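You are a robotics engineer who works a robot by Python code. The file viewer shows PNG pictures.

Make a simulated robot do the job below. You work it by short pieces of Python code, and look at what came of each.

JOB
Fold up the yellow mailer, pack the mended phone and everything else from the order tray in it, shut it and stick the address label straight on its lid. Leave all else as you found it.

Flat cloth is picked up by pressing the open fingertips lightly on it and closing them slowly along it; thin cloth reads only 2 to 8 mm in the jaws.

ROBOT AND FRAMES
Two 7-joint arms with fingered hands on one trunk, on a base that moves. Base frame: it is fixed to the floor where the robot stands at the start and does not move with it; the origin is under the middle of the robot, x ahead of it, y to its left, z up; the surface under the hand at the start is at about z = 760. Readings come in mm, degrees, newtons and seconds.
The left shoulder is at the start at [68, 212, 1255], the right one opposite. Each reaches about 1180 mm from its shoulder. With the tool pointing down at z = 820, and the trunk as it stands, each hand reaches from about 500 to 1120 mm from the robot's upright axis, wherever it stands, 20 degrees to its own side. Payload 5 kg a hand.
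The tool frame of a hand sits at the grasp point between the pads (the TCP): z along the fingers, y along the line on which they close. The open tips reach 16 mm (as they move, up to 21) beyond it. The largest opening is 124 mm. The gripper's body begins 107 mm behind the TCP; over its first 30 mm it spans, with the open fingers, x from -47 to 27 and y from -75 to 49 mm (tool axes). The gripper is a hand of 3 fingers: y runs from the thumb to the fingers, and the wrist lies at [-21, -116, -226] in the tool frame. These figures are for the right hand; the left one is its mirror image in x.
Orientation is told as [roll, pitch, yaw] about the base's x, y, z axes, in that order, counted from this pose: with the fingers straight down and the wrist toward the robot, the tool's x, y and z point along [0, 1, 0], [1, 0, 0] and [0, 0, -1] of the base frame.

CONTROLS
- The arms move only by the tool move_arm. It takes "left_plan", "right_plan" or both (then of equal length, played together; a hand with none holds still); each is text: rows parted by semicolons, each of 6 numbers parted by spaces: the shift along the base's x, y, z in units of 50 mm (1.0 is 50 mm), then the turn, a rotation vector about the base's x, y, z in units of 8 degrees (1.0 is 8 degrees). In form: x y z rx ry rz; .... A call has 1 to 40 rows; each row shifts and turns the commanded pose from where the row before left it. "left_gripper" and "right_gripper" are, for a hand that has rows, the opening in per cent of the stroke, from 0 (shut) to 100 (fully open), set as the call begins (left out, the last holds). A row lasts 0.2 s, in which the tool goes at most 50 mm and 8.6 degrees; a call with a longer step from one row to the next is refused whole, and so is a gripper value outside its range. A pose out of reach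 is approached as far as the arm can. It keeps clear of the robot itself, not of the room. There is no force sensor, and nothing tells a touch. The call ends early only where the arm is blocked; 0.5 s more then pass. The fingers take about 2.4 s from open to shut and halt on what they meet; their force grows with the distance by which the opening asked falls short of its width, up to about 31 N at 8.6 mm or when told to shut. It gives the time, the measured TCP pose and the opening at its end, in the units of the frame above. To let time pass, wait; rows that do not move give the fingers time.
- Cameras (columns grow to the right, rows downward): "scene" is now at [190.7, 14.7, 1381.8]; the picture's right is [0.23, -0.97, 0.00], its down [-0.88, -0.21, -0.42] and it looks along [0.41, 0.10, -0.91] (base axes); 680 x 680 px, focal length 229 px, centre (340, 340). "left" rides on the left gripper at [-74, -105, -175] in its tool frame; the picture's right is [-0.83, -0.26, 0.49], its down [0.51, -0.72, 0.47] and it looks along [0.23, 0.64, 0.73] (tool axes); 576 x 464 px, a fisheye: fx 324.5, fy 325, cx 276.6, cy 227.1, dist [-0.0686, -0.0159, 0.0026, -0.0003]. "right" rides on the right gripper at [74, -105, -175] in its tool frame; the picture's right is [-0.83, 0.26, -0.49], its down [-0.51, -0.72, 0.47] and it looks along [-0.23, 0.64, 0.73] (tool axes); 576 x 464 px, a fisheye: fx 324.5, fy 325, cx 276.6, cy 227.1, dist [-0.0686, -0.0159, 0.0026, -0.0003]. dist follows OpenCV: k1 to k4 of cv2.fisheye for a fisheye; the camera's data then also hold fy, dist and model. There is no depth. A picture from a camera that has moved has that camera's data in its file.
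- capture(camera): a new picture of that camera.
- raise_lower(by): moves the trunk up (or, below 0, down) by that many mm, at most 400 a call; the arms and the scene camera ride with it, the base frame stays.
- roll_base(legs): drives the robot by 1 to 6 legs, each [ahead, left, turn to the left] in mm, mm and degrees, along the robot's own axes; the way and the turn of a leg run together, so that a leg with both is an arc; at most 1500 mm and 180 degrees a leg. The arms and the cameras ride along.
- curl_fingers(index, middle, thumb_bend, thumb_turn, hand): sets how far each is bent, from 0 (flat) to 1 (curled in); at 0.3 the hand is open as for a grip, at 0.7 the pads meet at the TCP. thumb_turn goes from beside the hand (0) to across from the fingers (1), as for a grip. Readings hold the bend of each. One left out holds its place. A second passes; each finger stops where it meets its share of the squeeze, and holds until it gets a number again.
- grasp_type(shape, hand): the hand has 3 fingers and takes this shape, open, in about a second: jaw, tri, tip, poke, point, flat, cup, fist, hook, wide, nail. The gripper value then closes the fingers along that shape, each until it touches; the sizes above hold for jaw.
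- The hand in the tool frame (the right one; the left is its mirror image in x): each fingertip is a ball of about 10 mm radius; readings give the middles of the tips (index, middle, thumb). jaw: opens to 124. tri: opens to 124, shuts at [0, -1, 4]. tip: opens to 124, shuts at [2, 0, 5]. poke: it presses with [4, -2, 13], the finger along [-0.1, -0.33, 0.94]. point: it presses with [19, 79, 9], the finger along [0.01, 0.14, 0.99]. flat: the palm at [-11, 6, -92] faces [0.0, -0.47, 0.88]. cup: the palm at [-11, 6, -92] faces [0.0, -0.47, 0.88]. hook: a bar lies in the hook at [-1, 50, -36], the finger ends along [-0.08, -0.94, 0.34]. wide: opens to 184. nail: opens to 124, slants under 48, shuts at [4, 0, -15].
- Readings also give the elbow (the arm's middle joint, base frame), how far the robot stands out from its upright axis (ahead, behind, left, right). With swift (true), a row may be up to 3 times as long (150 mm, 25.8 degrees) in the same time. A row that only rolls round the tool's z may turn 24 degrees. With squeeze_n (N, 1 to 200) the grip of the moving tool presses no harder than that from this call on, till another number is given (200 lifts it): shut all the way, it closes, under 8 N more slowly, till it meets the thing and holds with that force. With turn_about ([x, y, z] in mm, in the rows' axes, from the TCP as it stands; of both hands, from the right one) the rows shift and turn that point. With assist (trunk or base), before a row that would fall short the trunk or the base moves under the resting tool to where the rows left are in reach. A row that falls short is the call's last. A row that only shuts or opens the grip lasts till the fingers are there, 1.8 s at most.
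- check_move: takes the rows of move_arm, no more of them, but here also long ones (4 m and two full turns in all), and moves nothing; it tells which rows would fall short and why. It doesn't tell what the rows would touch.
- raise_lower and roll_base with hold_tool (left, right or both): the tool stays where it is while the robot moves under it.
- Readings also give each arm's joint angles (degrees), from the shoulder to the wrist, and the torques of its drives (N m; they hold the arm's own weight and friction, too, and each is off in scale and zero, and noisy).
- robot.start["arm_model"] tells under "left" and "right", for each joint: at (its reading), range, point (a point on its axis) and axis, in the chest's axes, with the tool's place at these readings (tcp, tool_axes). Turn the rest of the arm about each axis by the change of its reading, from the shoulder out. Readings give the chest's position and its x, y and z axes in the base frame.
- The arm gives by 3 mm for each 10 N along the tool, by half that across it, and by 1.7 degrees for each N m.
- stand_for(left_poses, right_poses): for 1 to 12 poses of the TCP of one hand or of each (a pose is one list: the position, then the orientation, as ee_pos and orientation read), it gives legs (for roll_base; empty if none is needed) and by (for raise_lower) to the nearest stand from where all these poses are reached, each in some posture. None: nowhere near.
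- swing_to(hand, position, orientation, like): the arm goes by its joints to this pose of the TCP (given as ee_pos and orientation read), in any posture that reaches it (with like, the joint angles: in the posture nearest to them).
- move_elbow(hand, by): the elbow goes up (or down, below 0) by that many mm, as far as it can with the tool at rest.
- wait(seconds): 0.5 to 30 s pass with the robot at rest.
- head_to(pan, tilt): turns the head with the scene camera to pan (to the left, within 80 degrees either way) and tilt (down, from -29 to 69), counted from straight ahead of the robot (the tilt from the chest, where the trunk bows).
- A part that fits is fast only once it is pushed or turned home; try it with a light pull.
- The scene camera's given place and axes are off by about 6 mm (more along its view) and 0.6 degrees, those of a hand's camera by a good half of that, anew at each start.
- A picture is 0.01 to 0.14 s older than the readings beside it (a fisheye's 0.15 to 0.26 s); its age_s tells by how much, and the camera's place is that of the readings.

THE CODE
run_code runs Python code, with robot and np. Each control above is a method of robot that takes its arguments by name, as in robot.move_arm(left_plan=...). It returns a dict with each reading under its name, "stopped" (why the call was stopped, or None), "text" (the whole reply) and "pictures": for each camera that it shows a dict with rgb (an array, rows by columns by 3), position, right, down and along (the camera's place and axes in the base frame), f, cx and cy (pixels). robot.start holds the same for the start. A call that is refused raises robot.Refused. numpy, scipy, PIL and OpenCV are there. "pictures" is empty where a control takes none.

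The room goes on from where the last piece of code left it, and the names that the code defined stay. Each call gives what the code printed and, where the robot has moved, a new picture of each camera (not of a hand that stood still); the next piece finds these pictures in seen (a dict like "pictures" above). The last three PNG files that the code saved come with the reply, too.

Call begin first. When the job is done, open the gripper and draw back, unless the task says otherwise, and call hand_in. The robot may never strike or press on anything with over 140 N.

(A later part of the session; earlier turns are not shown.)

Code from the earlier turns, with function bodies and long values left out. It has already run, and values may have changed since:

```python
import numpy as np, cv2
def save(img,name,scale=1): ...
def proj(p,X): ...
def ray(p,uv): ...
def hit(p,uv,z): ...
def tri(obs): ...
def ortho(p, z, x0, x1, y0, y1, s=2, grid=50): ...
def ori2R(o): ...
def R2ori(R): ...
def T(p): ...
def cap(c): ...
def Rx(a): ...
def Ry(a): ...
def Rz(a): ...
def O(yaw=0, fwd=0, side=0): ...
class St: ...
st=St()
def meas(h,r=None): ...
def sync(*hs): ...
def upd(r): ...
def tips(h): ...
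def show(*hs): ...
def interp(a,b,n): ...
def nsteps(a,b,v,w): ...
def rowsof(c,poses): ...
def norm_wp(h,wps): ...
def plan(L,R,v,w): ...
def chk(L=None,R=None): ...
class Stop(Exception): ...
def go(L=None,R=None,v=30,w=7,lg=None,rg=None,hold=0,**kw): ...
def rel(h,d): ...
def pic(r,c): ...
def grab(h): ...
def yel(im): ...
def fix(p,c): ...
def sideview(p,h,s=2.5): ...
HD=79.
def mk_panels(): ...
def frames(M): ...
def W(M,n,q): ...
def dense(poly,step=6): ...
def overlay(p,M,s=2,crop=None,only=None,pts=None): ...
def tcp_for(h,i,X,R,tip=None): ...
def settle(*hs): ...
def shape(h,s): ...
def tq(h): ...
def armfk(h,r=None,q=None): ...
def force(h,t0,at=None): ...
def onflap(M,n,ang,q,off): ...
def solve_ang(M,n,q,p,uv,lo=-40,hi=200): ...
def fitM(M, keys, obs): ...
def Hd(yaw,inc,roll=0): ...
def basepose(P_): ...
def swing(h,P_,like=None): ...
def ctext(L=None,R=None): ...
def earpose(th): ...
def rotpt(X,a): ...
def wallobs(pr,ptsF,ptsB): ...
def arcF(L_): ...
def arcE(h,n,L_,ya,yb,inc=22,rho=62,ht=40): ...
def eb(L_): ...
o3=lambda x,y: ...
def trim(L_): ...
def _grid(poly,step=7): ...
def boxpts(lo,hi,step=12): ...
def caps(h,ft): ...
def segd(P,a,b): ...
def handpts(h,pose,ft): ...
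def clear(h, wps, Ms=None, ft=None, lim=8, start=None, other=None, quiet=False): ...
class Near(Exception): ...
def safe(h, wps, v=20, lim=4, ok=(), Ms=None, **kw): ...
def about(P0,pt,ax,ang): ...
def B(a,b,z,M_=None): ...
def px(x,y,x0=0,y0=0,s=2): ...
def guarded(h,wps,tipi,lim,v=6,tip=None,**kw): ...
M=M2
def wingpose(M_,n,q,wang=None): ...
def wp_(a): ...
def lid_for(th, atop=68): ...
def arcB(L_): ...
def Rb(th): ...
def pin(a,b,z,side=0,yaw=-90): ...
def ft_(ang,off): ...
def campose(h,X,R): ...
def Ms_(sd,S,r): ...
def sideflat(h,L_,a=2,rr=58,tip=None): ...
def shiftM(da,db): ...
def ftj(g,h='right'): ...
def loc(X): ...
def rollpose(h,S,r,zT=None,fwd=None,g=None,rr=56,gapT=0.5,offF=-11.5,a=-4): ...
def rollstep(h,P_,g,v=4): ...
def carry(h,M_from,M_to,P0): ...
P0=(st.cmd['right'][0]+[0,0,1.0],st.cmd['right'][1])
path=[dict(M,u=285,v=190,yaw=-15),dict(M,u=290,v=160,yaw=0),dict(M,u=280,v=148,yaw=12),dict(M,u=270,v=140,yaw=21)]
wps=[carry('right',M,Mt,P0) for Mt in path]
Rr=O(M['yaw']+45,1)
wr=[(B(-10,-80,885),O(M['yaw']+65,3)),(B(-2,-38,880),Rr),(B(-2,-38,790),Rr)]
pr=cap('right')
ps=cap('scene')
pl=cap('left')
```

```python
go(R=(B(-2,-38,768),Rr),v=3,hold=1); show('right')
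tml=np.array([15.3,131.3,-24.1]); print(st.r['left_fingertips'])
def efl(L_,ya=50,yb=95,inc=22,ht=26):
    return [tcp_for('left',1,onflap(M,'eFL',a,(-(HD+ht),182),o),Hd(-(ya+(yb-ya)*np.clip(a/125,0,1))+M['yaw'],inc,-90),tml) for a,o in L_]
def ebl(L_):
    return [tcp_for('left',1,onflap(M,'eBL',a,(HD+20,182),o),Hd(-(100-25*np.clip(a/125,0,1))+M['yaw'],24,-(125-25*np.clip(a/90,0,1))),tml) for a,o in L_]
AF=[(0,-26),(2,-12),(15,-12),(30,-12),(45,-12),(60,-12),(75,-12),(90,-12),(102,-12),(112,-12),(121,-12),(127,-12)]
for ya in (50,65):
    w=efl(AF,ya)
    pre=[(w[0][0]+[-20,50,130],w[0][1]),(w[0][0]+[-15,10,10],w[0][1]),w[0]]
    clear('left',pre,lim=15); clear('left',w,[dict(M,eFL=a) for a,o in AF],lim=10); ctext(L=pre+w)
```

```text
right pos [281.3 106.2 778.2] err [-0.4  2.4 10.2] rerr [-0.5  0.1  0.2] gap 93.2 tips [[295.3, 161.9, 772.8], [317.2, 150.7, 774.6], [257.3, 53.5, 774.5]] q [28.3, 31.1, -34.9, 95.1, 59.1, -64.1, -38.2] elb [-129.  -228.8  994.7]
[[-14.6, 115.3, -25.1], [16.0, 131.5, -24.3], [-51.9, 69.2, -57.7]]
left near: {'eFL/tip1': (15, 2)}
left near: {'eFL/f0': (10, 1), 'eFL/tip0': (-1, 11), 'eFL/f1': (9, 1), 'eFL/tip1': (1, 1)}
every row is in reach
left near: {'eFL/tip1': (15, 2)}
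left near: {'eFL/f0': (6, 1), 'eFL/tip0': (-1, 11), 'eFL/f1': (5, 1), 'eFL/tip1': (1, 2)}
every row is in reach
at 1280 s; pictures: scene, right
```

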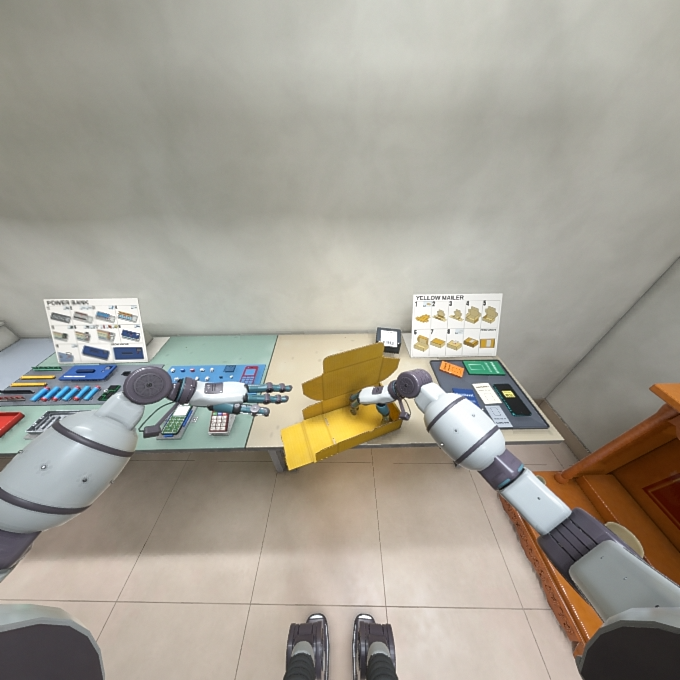

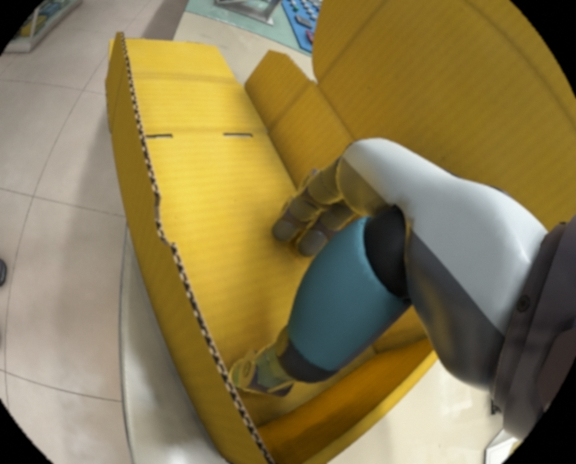

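```python
w=efl(AF,55)
pre=[(w[0][0]+[-20,50,130],w[0][1]),(w[0][0]+[-15,10,10],w[0][1]),w[0]]
safe('left',pre,v=20,lim=6); show('left')
ok=guarded('left',w[1:],1,9,v=6,tip=tml)
if ok:
    upd(robot.wait(seconds=1.5)); pr1=cap('right')
    go(L=efl([(115,-12),(100,-12),(88,-13),(85,-26)],55),v=3)
pr=cap('right'); ps=cap('scene'); pl=cap('left')
M2=dict(M,eFL=92)
save(overlay(pr,M2,s=2),'c.png',1); save(overlay(pr1,dict(M,eFL=124),s=2),'a.png',1); save(overlay(pl,M2,s=2),'b.png',1)
```

```text
left pos [-14.1 237.9 836.5] err [0.5 0.3 0.6] rerr [-0.2 -0.2 -0.1] gap 0.0 tips [[100.4, 265.7, 820.5], [106.4, 272.1, 787.0], [68.3, 287.3, 876.1]] q [-29.1, 17.2, -6.9, 121.6, 75.1, -39.4, 22.1] elb [-548.7  560.7  987.5]
[-2.   2.8  0.6] [-1.2  0.   0.8] [-1.7 -0.7  1.5] [-1.5 -1.1 -0.2] [-0.4  3.9  2. ] [ 1.5  4.4 -1.1] [-6.8 -0.9  2.1] [7.8 5.9 1.5] LIMIT
Traceback (most recent call last):
  File "code125", line 10, in <module>
    save(overlay(pr,M2,s=2),'c.png',1); save(overlay(pr1,dict(M,eFL=124),s=2),'a.png',1); save(overlay(pl,M2,s=2),'b.png',1)
                                                     ^^^
NameError: name 'pr1' is not defined
at 1297 s; pictures: scene, left, c.png
```

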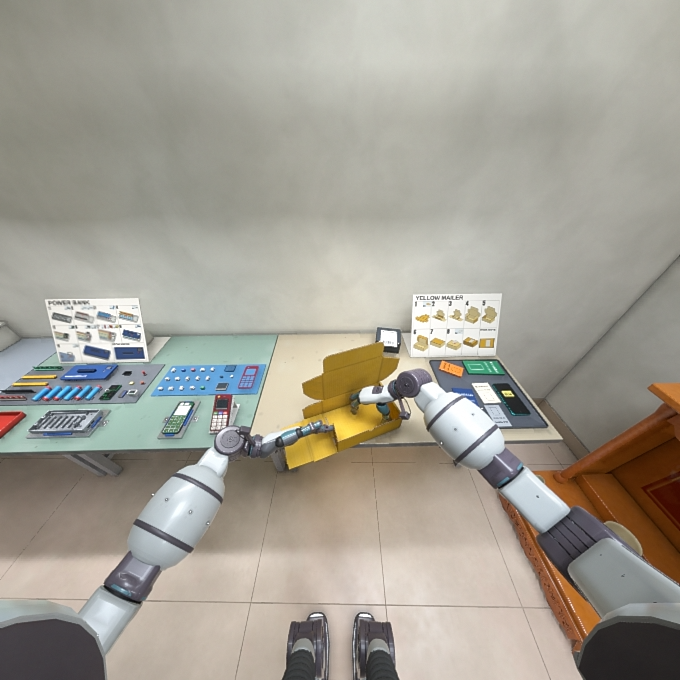

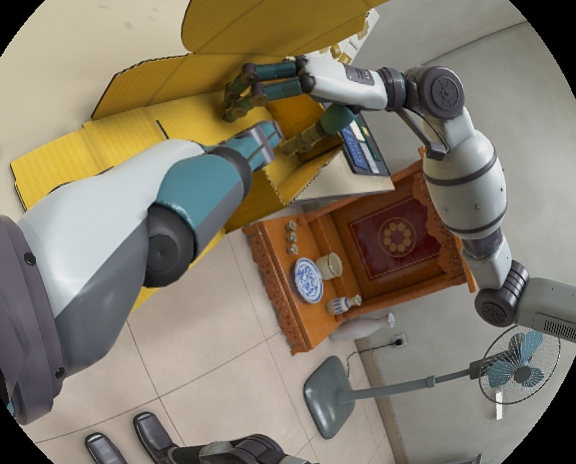

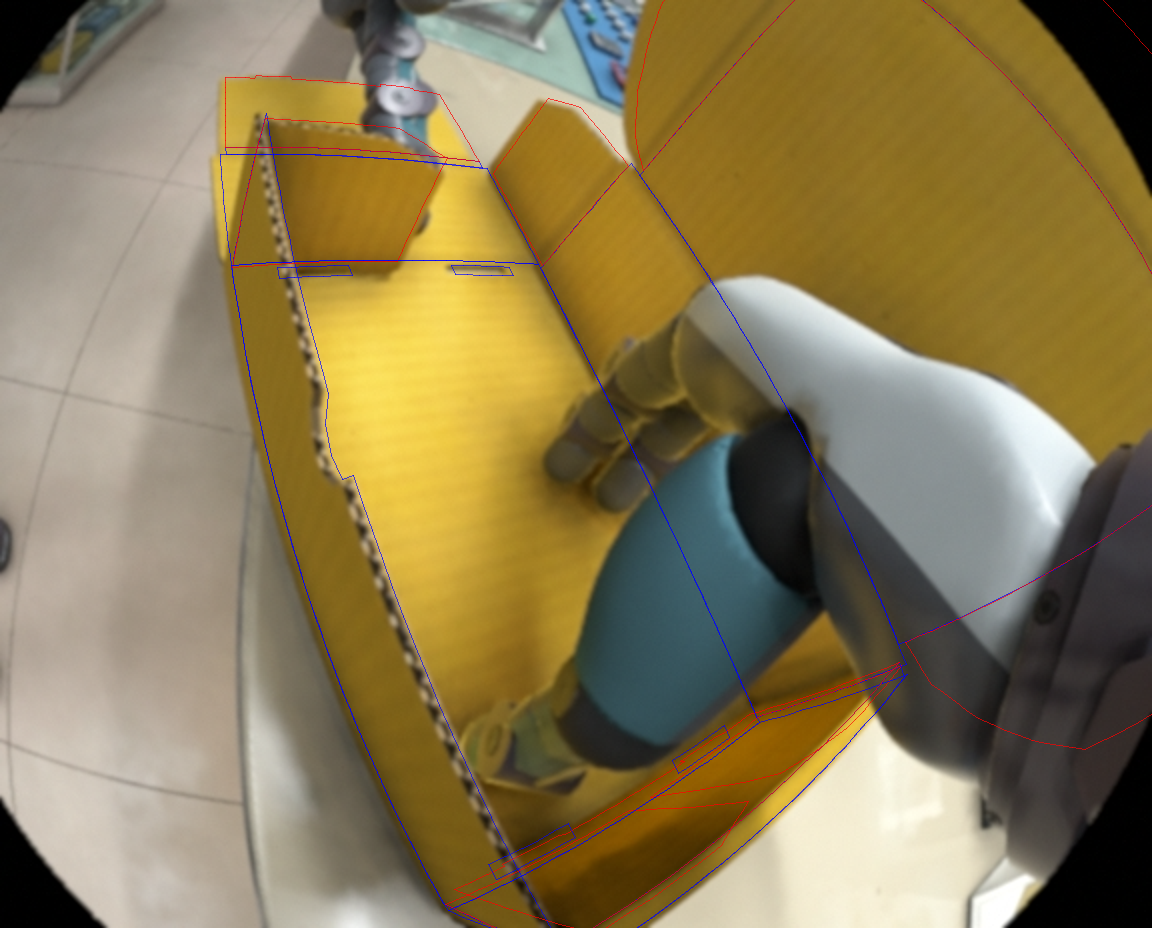

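```python
for i in range(3):
    upd(robot.wait(seconds=0.5)); print(st.r['left_fingertips'][1],st.r['left_bend'],loc(tips('left')[1]),meas('left')[0]-st.cmd['left'][0])
def efl(L_,ya=55,yb=95,inc=22,ht=26,rho=57):
    return [tcp_for('left',1,onflap(M,'eFL',a,(-(HD+ht),120+rho),o),Hd(-(ya+(yb-ya)*np.clip(a/125,0,1))+M['yaw'],inc,-90),tml) for a,o in L_]
ok=guarded('left',efl([(102,-12),(112,-12),(120,-12),(126,-12)]),1,13,v=5,tip=tml)
upd(robot.wait(seconds=1.0)); pr1=cap('right')
save(overlay(pr1,dict(M,eFL=123),s=2),'a.png',1)
```

```text
[15.6, 132.9, -25.9] [0.02, 0.0, 0.32, 0.0] [-13.1 122.2  29.2] [-0.1  3.   0.5]
[14.2, 132.4, -25.1] [0.01, 0.0, 0.32, 0.0] [-13.2 122.   30.5] [0.4 3.2 0.4]
[14.2, 132.4, -25.1] [0.01, 0.0, 0.32, 0.0] [-13.7 121.5  30.4] [0.2 2.8 0.3]
[-5.8  0.7  0.6] [0.8 1.4 2.8] [-2.6  1.7 -0.5] [-0.4  2.1  0.4]
at 1303 s; pictures: scene, left, a.png
```

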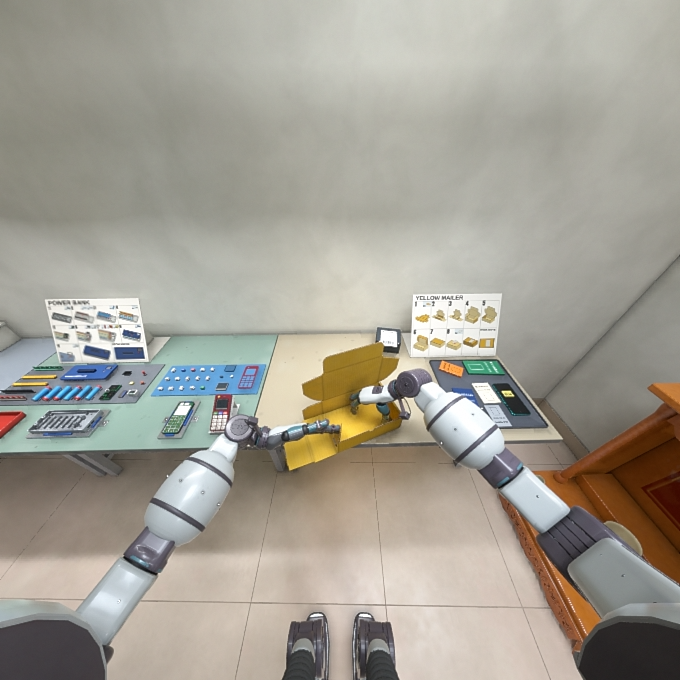

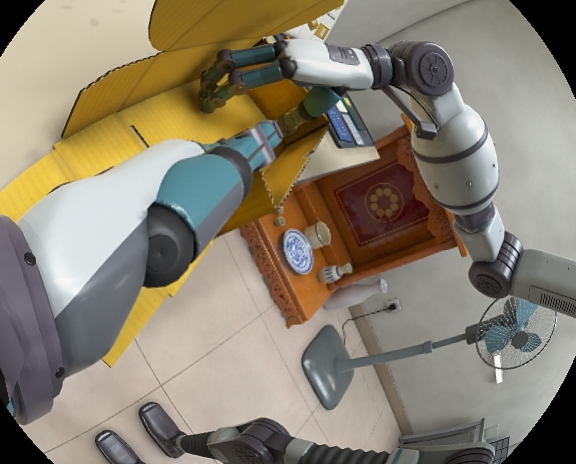

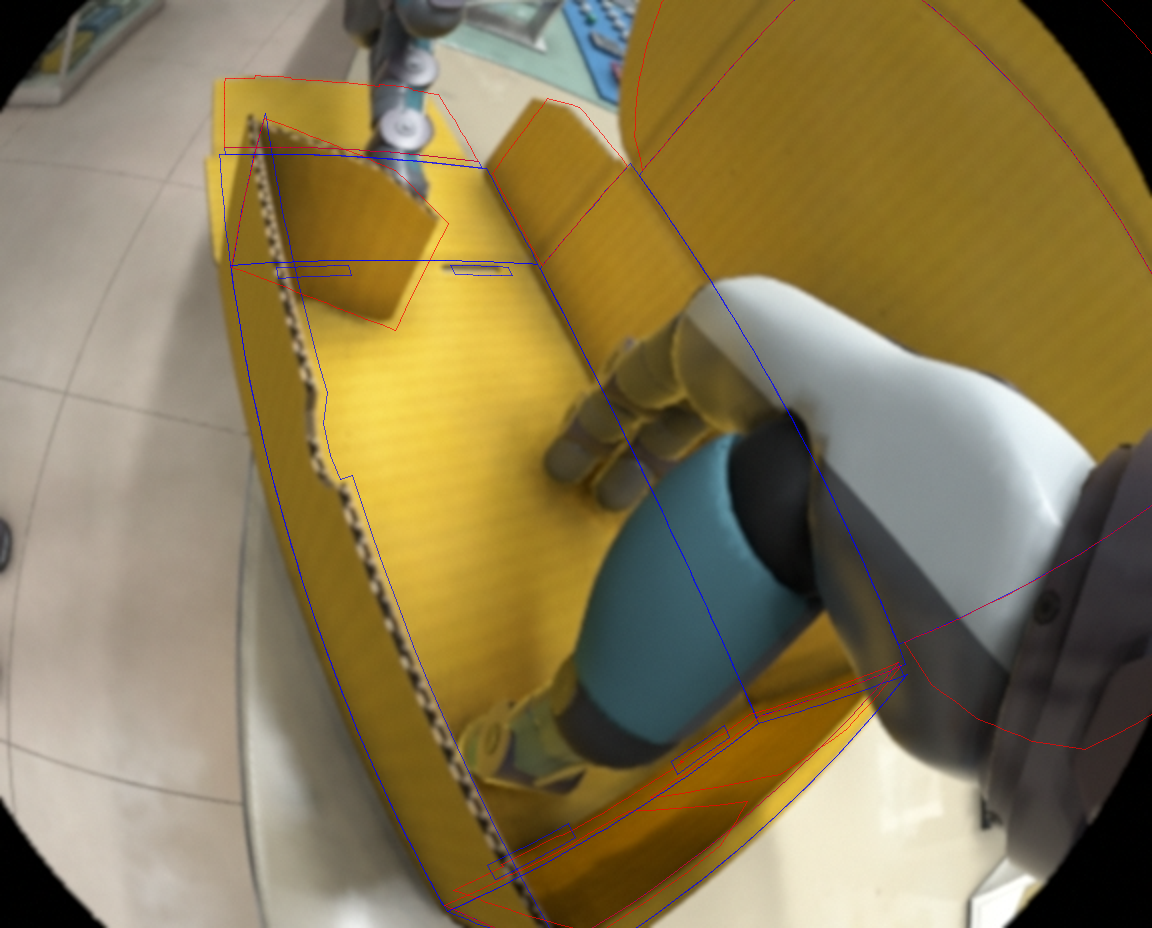

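```python
ok=guarded('left',efl([(131,-12)]),1,13,v=5,tip=tml)
upd(robot.wait(seconds=1.5))
go(L=efl([(118,-12),(103,-12),(88,-13),(85,-28)]),v=3)
pr=cap('right'); pl=cap('left')
M.update(yaw=21.6,u=269)
M2=dict(M,eFL=92)
save(overlay(pr,M2,s=2),'c.png',1); save(overlay(pl,M2,s=2),'b.png',1)
AB=[(0,-26),(3,-12),(18,-12),(35,-12),(52,-12),(70,-12),(85,-12),(100,-12),(112,-12),(121,-12),(128,-12)]
w=ebl(AB)
pre=[(st.cmd['left'][0]+Rz(M['yaw'])@[0,95,15],st.cmd['left'][1]),(w[0][0]+Rz(M['yaw'])@[0,50,8],w[0][1]),w[0]]
clear('left',pre,M2,lim=25); clear('left',w,[dict(M2,eBL=a) for a,o in AB],lim=12); ctext(L=pre+w)
```

```text
[ 1.3  1.  -0.6] 
left near: {'SL/tip1': (19, 0), 'table/tip1': (11, 2), 'PL/tip1': (25, 0), 'IL/tip1': (18, 1), 'IL/f1': (23, 1), 'nbr/wrist': (-26, 2), 'nbr/palm': (-16, 1), 'table/f1': (15, 2), 'nbr/th': (17, 1), 'eBL/tip1': (15, 2), 'eBL/f1': (21, 2)}
left near: {'table/tip1': (11, 0), 'nbr/wrist': (-26, 0), 'eBL/f1': (9, 1), 'eBL/tip1': (1, 1), 'SL/tip1': (10, 2), 'eBL/tip0': (1, 10)}
every row is in reach
at 1309 s; pictures: scene, left, c.png, b.png
```

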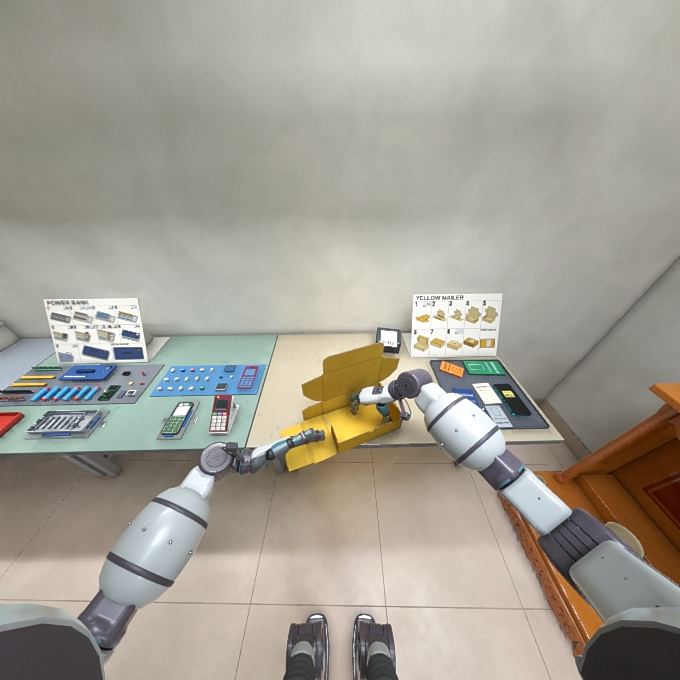

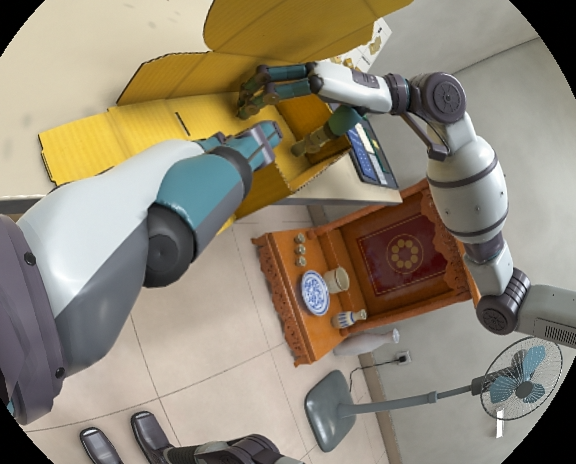

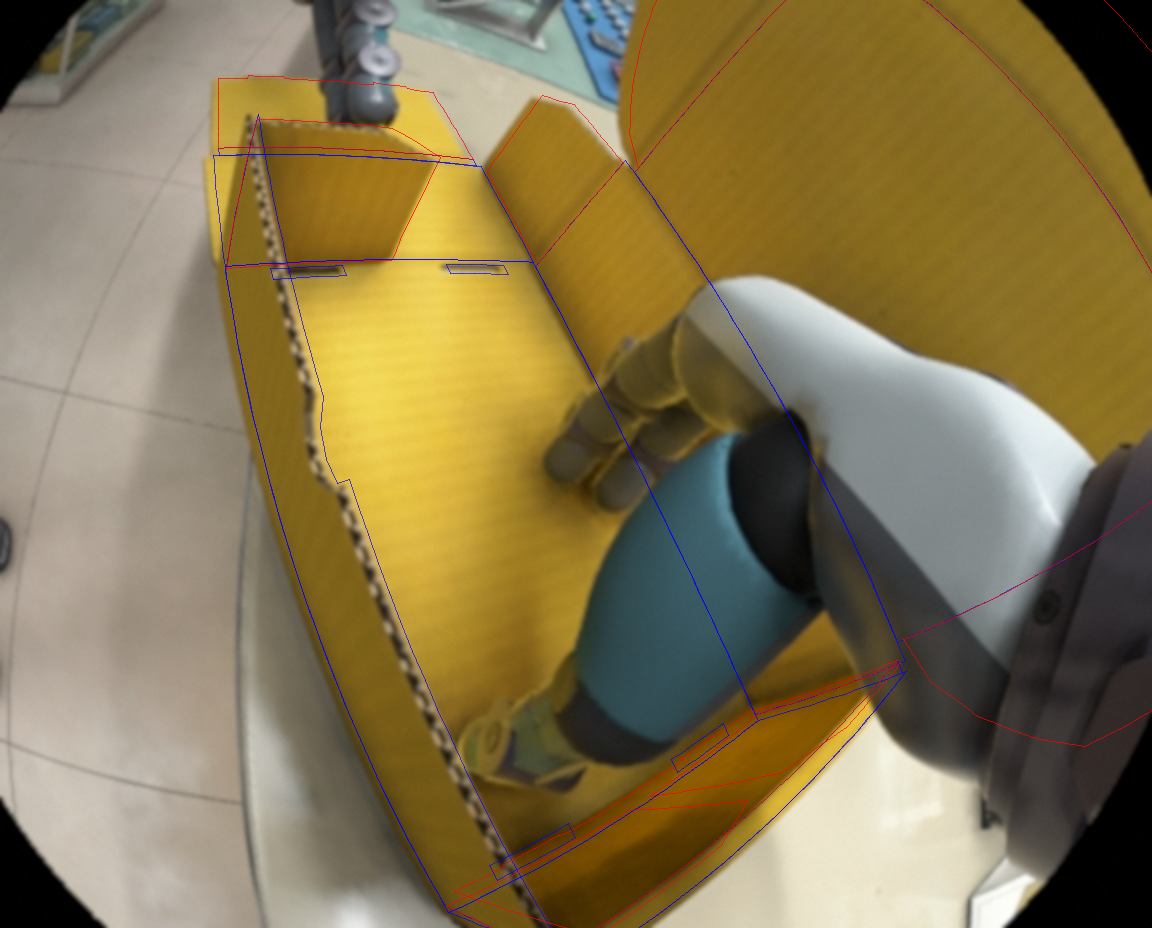

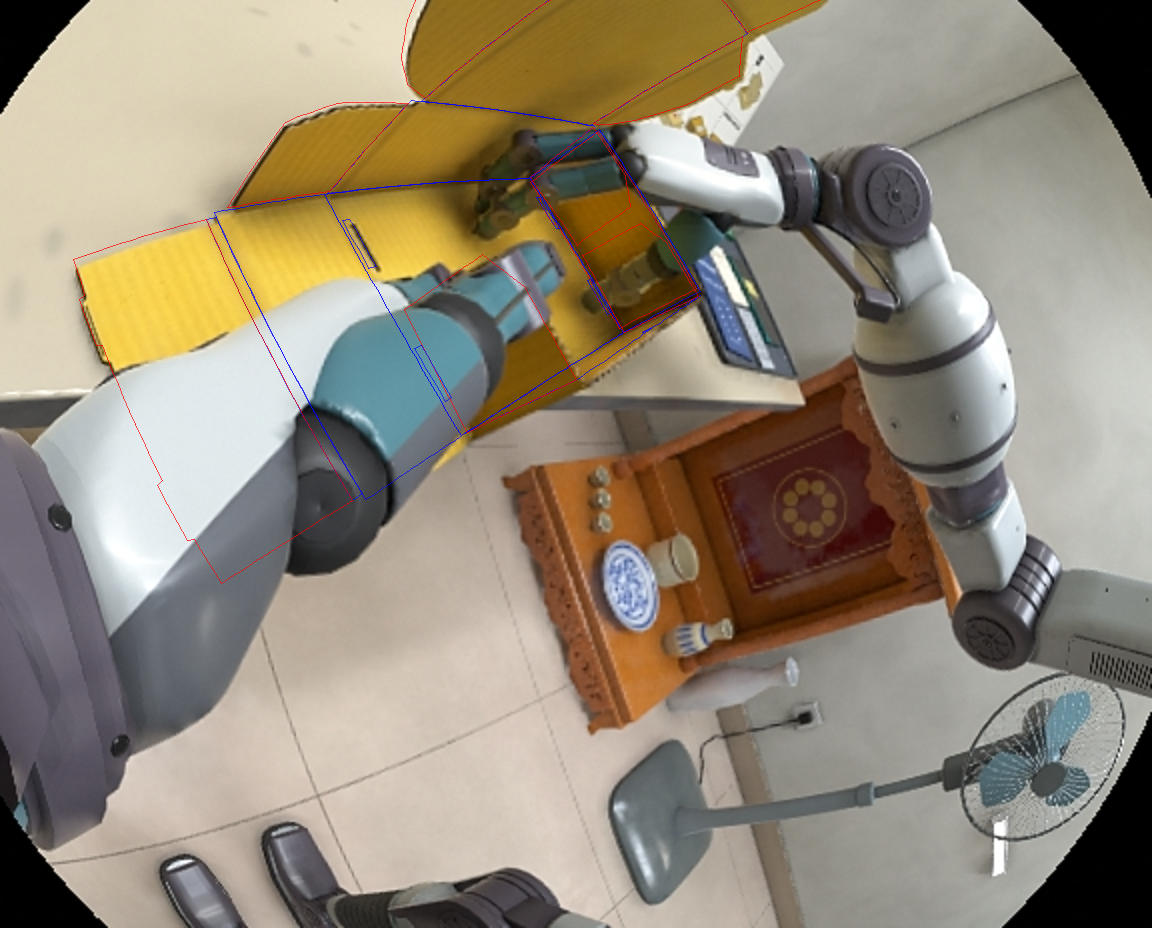

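```python
M.update(eFL=92,F=86.5)
def ebl(L_):
    return [tcp_for('left',1,onflap(M,'eBL',a,(HD+20,179),o),Hd(-(98-23*np.clip(a/125,0,1))+M['yaw'],38-12*np.clip((a-30)/60,0,1),-(120-20*np.clip(a/90,0,1))),tml) for a,o in L_]
w=ebl(AB)
pre=[(st.cmd['left'][0]+Rz(M['yaw'])@[0,40,20],st.cmd['left'][1]),tcp_for('left',1,B(20,235,815),w[0][1],tml),tcp_for('left',1,B(110,225,800),w[0][1],tml),w[0]]
clear('left',pre,M,lim=30); clear('left',w,[dict(M,eBL=a) for a,o in AB],lim=14); ctext(L=pre+w)
print([np.round(p+R@np.array([21,-116,-226])) for p,R in pre+w])
```

```text
left near: {'SL/f1': (29, 0), 'SL/tip1': (22, 3), 'table/tip1': (11, 3), 'eBL/tip0': (18, 2), 'eBL/tip1': (15, 3), 'eBL/f1': (19, 3), 'table/f1': (20, 3), 'PL/tip1': (29, 3)}
left near: {'table/tip1': (11, 0), 'eBL/tip0': (-1, 5), 'eBL/f1': (6, 1), 'eBL/tip1': (2, 3), 'SL/tip1': (10, 2), 'base/tip1': (12, 10), 'eBL/f0': (11, 10)}
every row is in reach
[array([ 52., 582., 924.]), array([155., 623., 999.]), array([242., 647., 984.]), array([256., 602., 964.]), array([256., 602., 964.]), array([237., 596., 965.]), array([211., 588., 967.]), array([183., 576., 964.]), array([156., 567., 950.]), array([132., 552., 935.]), array([116., 537., 921.]), array([106., 517., 916.]), array([102., 500., 916.]), array([100., 489., 916.]), array([102., 481., 916.])]
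at 1309 s; pictures: scene
```

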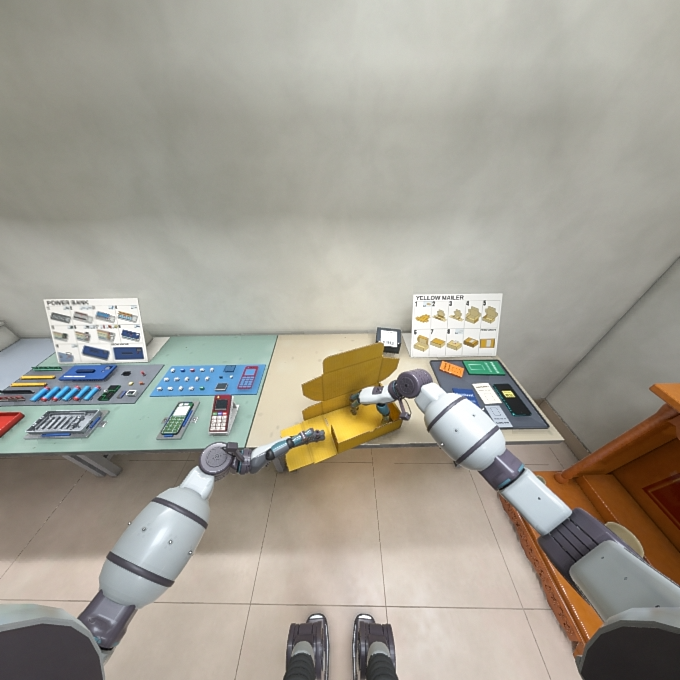

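```python
safe('left',pre,v=16,lim=6); show('left')
ok=guarded('left',w[1:],1,13,v=6,tip=tml)
upd(robot.wait(seconds=1.0)); pr1=cap('right')
save(overlay(pr1,dict(M,eBL=124),s=2),'a.png',1)
```

```text
left pos [219.5 363.4 888.3] err [-0.7  1.   2.2] rerr [-0.2  0.1  0.1] gap 0.0 tips [[315.4, 342.5, 812.5], [300.5, 346.7, 783.3], [322.5, 369.1, 875.0]] q [20.8, 34.2, -18.2, 86.8, 98.2, -81.5, 44.2] elb [-181.5  683.6  990.9]
[1.6 0.7 1.4] [0.5 0.5 1.1] [-0.8  1.8  2. ] [0.4 2.3 3.2] [-3.1  0.2  0.6] [0.9 2.1 1.5] [0.6 1.9 1.7] [0.9 3.1 2.3] [0.5 3.2 1.4] [-1.1 -0.5  2.6]
at 1327 s; pictures: scene, left, a.png
```

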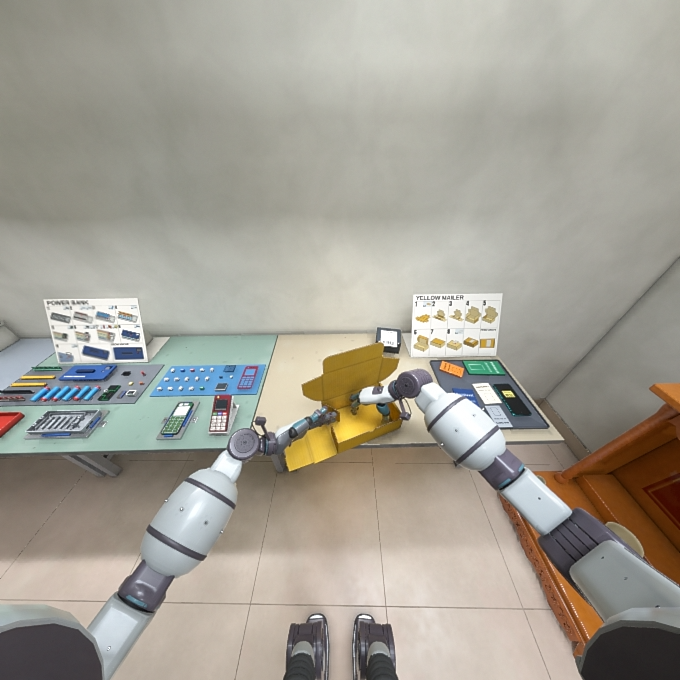

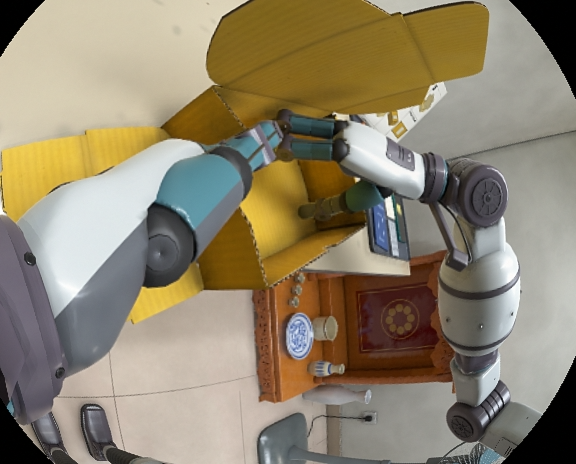

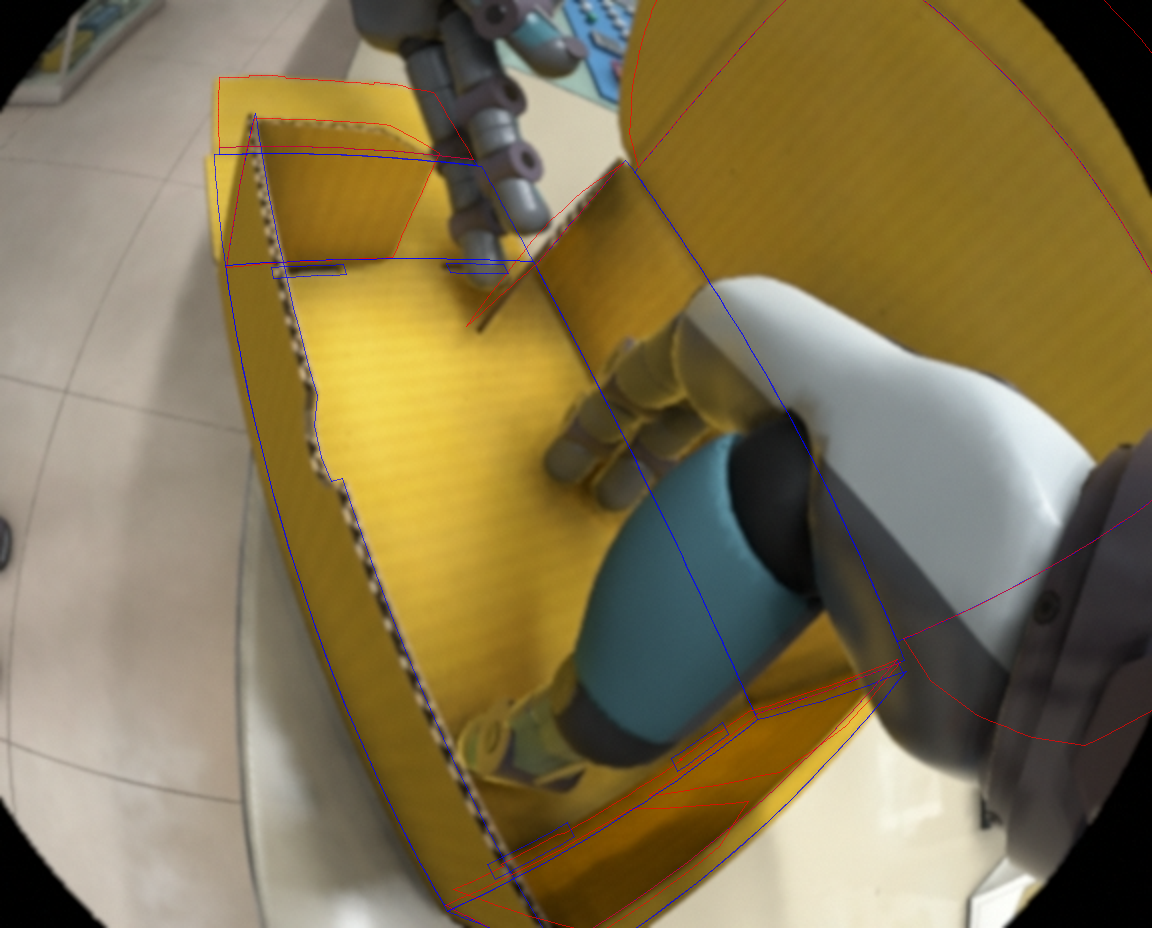

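```python
go(L=ebl([(115,-12),(100,-12),(88,-13),(85,-28)]),v=3)
M.update(eBL=97,wL=-4)
pr=cap('right')
Rv=O(-70+M['yaw'],22,0)
wv=[(st.cmd['left'][0]+Rz(M['yaw'])@[0,60,60],st.cmd['left'][1]),tcp_for('left',1,B(40,280,930),Hd(-75+M['yaw'],15,-50),tml),campose('left',B(76,520,1040),Rv)]
clear('left',wv,lim=30)
safe('left',wv,v=20,lim=8)
pl=cap('left'); show('left')
uv=proj(pl,W(M,'base',(76,160,110))).astype(int); print(uv)
save(overlay(pl,M,s=5,crop=(uv[0]-110,max(0,uv[1]-100),min(576,uv[0]+110),uv[1]+100)),'b.png',1); save(overlay(pr,M,s=2),'c.png',1)
```

```text
left near: {'SL/f1': (25, 0), 'table/f1': (28, 0), 'SL/tip1': (18, 0), 'table/tip1': (21, 0)}
left pos [311.1 580.2 918.9] err [-0.7  1.5  1.8] rerr [-0.4  0.3 -0.1] gap 0.0 tips [[363.1, 497.5, 986.2], [397.8, 507.2, 989.5], [300.8, 514.5, 998.8]] q [12.8, 41.4, 1.8, 97.0, 86.4, -60.8, -52.4] elb [-236.4  741.9 1021.7]
[418 136]
at 1338 s; pictures: scene, left, b.png, c.png
```

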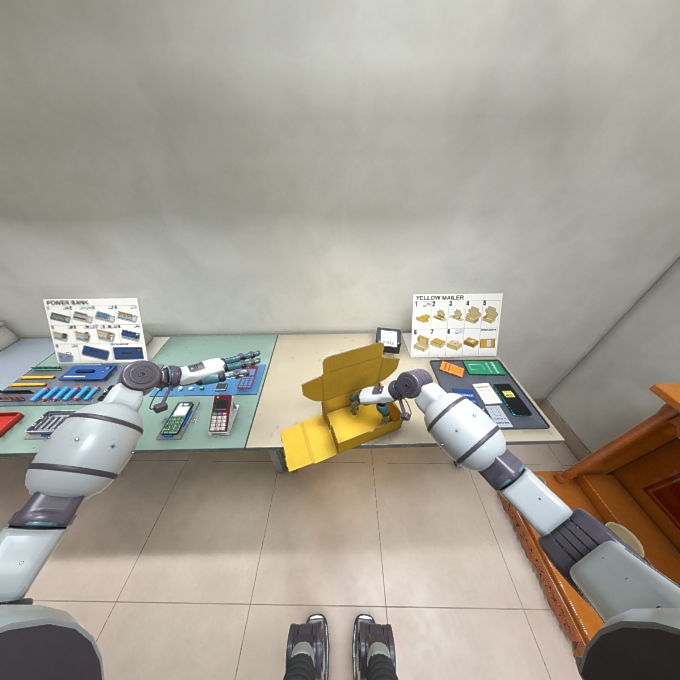

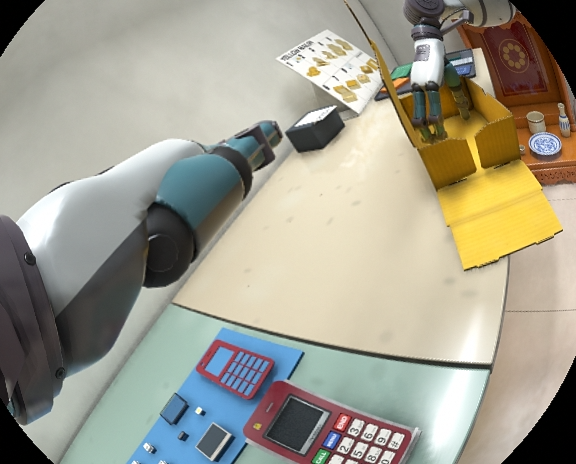

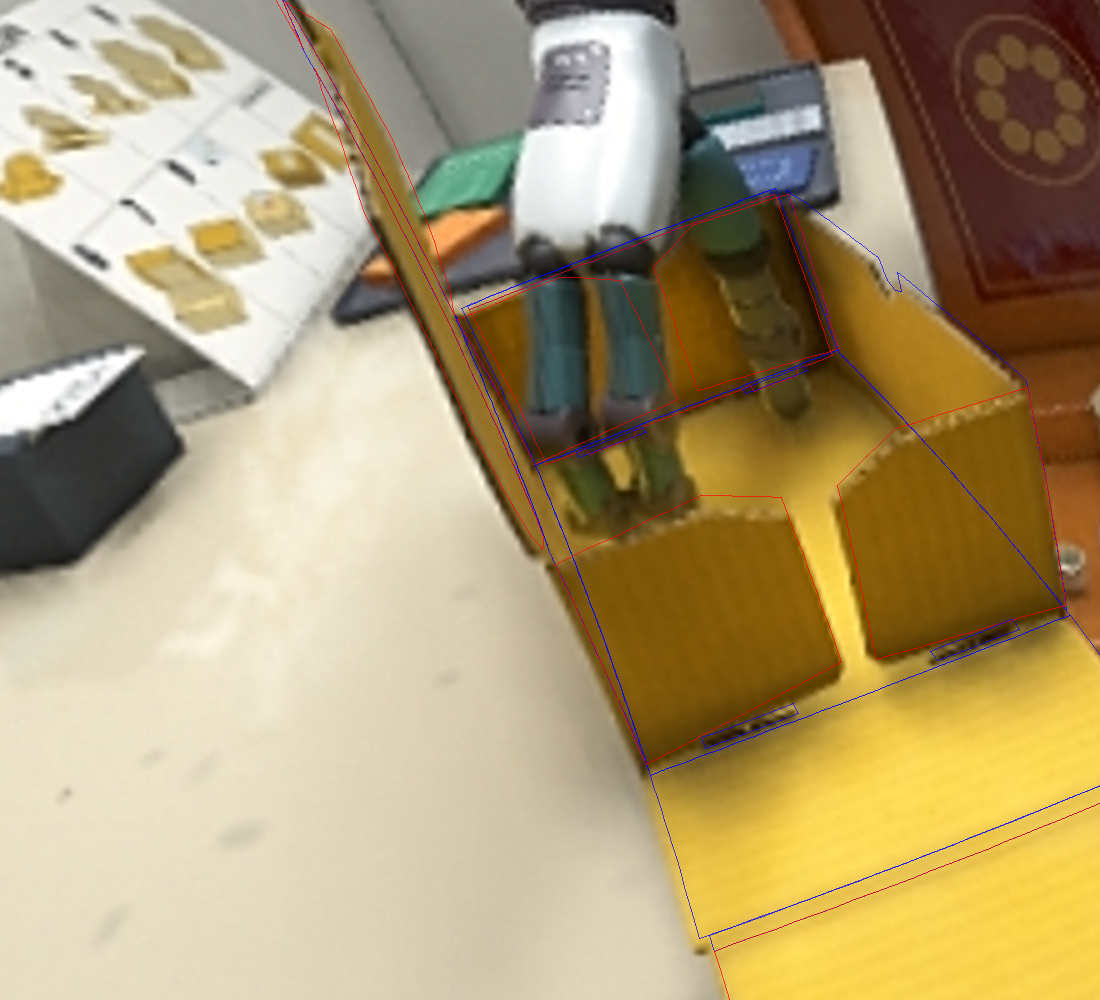

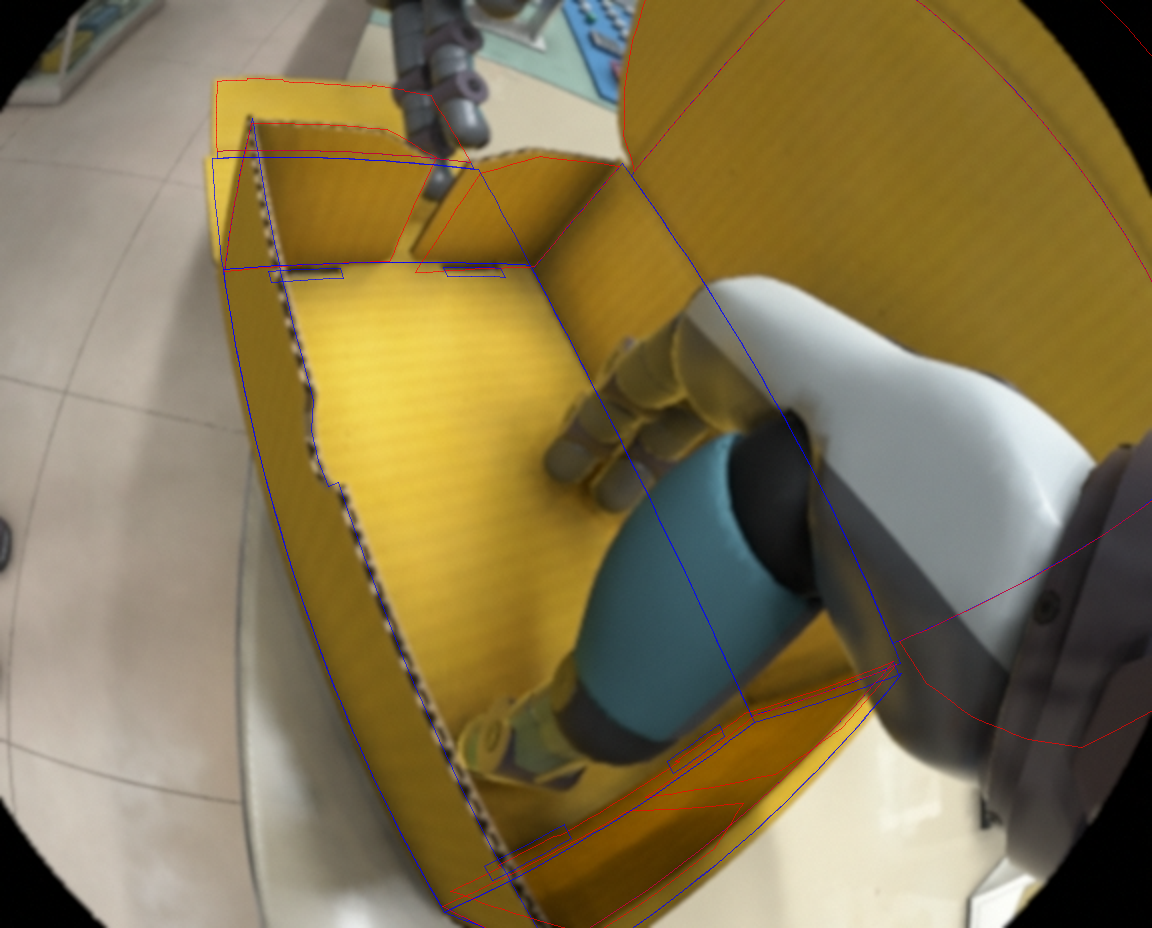

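```python
M.update(eBL=90,wL=0,lid=3.5)
def sf(S,r,off,inc,a): return sideflat('left',[(S,r,off,inc)],a=a,tip=tml)[0]
Ls=[(3,2,-12,0,-30),(12,10,-12,0,-28),(24,15,-12,0,-22),(36,18,-12,0,-15),(48,20,-12,2,-8),(60,22,-12,5,-2),(72,24,-12,8,2),(82,25,-12,10,4),(89,28,-12,12,6),(89,45,-12,15,8),(89,62,-12,20,8),(89,80,-12,26,8),(89,92,-12,32,8),(89,104,-12,38,8)]
arcS=[sf(*x) for x in Ls]
e0=sf(0,0,-28,0,-30); d=Rz(M['yaw'])@np.array([0,1,0.])
pre=[(e0[0]+d*90+[-30,0,200],e0[1]),(e0[0]+d*70+[-5,0,0],e0[1]),e0]
clear('left',pre,lim=25); clear('left',arcS,[Ms_('L',x[0],x[1]) for x in Ls],lim=15); ctext(L=pre+arcS)
print([np.round(w[0]+w[1]@tml) for w in pre+arcS[:3]])
safe('left',pre[:2],v=22,lim=8)
print(tips('left')); pl=cap('left'); save(overlay(pl,M,s=2,pts=tips('left')),'b.png',1)
```

```text
left near: {'IL/tip1': (13, 2), 'IL/f1': (11, 2), 'IL/f0': (17, 2), 'IL/tip0': (19, 2)}
left near: {'IL/f0': (6, 0), 'IL/tip0': (0, 13), 'IL/f1': (-3, 0), 'IL/tip1': (-1, 0)}
every row is in reach
[array([ 80., 459., 934.]), array([113., 441., 734.]), array([143., 376., 734.]), array([143., 376., 760.]), array([146., 375., 791.]), array([156., 367., 824.])]
[[ 77.6 441.2 728.1]
 [113.1 439.6 735. ]
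 [ 24.3 479.7 727.7]]
at 1344 s; pictures: scene, left, b.png
```

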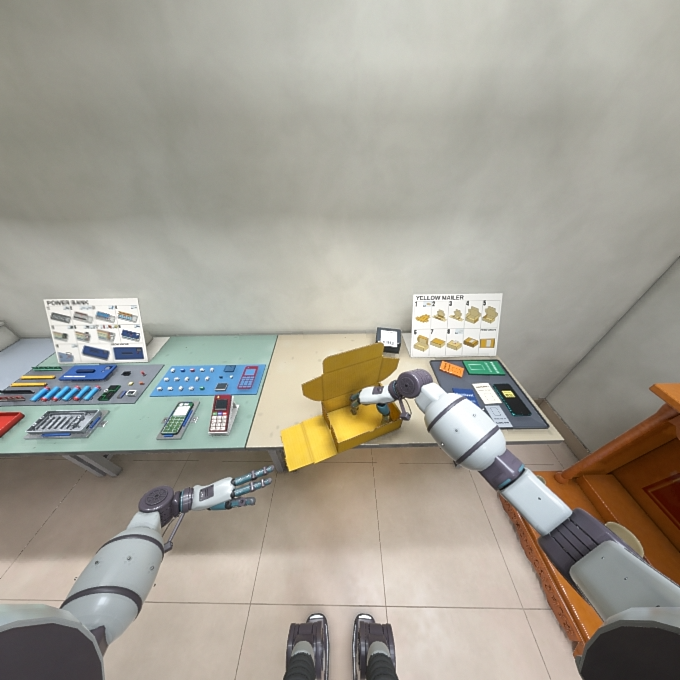

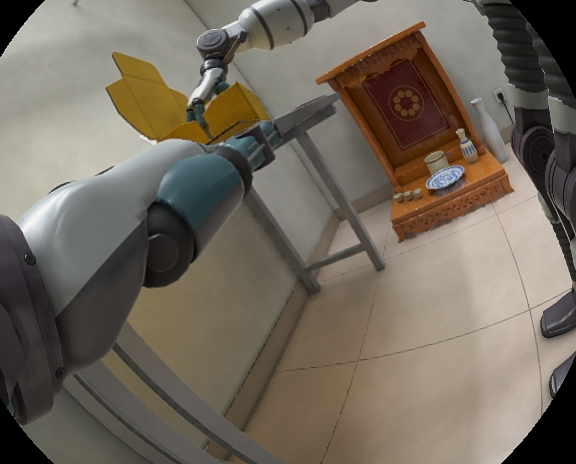

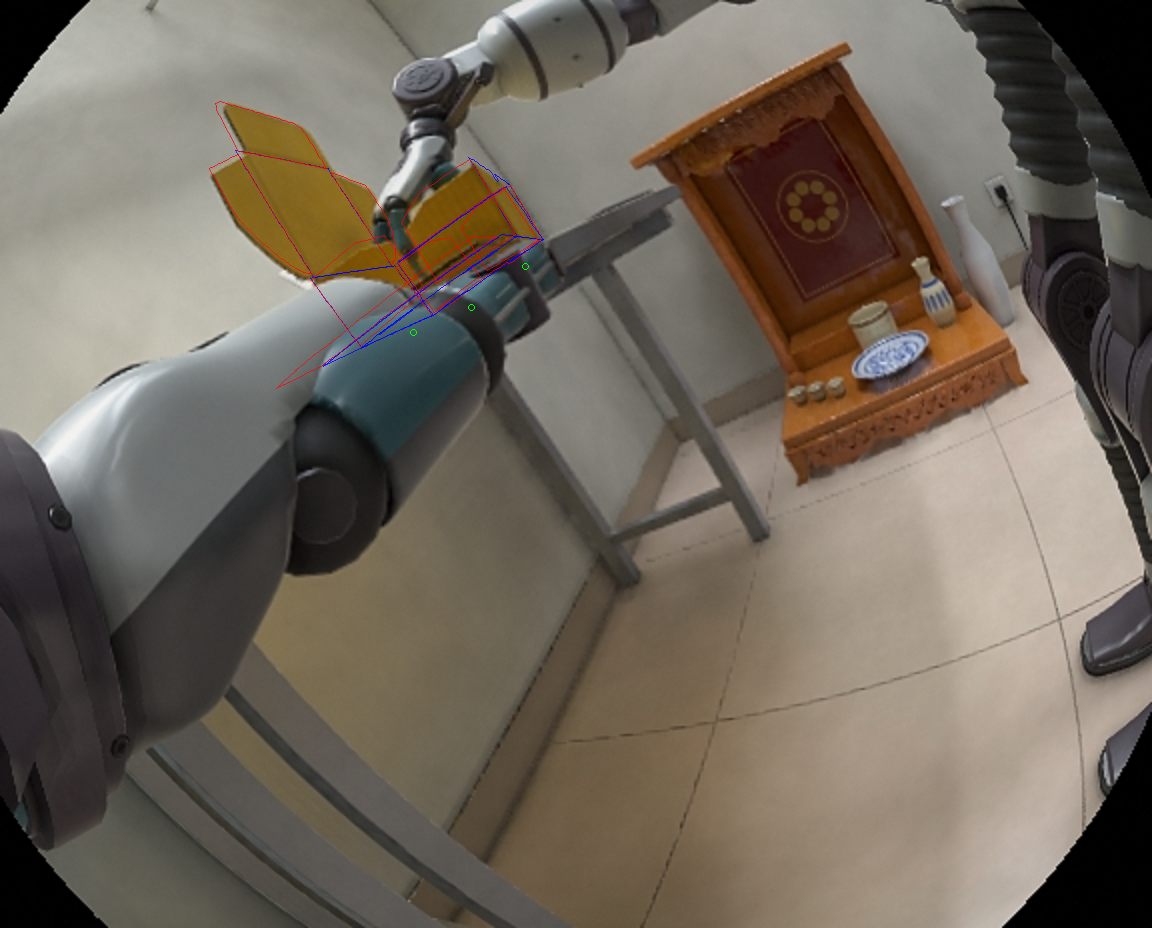

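```python
for r in (60,90,120): clear('right',[meas('right')],[Ms_('L',90,r)],lim=20)
safe('left',pre[2:],v=10,lim=5)
ok=guarded('left',arcS[:10],1,12,v=7,tip=tml)
pr=cap('right'); ps=cap('scene'); pl=cap('left')
M2=Ms_('L',89,44)
save(overlay(pr,M2,s=2,pts=tips('left')),'c.png',1); save(overlay(ps,M2,s=3,crop=(230,280,520,500),pts=tips('left')),'a.png',1); save(overlay(pl,M2,s=2),'b.png',1)
```

```text
right near: {'base/f0': (18, 0), 'base/tip0': (1, 0), 'table/tip0': (4, 0), 'B/f1': (9, 0), 'lid/f1': (13, 0), 'base/f1': (19, 0), 'base/tip1': (1, 0), 'B/tip1': (14, 0), 'table/tip1': (4, 0), 'F/th': (19, 0), 'base/th': (19, 0), 'base/tip2': (1, 0), 'table/tip2': (3, 0)}
right near: {'IL/f0': (18, 0), 'base/f0': (18, 0), 'base/tip0': (1, 0), 'table/tip0': (4, 0), 'B/f1': (9, 0), 'lid/f1': (13, 0), 'base/f1': (19, 0), 'base/tip1': (1, 0), 'B/tip1': (14, 0), 'table/tip1': (4, 0), 'F/th': (19, 0), 'base/th': (19, 0), 'base/tip2': (1, 0), 'table/tip2': (3, 0)}
right near: {'base/f0': (18, 0), 'base/tip0': (1, 0), 'table/tip0': (4, 0), 'B/f1': (9, 0), 'lid/f1': (13, 0), 'base/f1': (19, 0), 'base/tip1': (1, 0), 'B/tip1': (14, 0), 'table/tip1': (4, 0), 'F/th': (19, 0), 'base/th': (19, 0), 'base/tip2': (1, 0), 'table/tip2': (3, 0)}
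[ 1.9  0.8 -2.4] [ 0.1 -0.  -0.7] [-0.6  0.2 -2. ] [0.7 0.  2.4] [ 0.5 -0.3 -0.6] [-1.1  0.8 -0.2] [-0.7  0.8  1.1] [-2.4  1.9 10.4] [-0.3  1.4  1.5] [-1.2  1.3  1.2]
at 1360 s; pictures: scene, left, c.png, a.png, b.png
```

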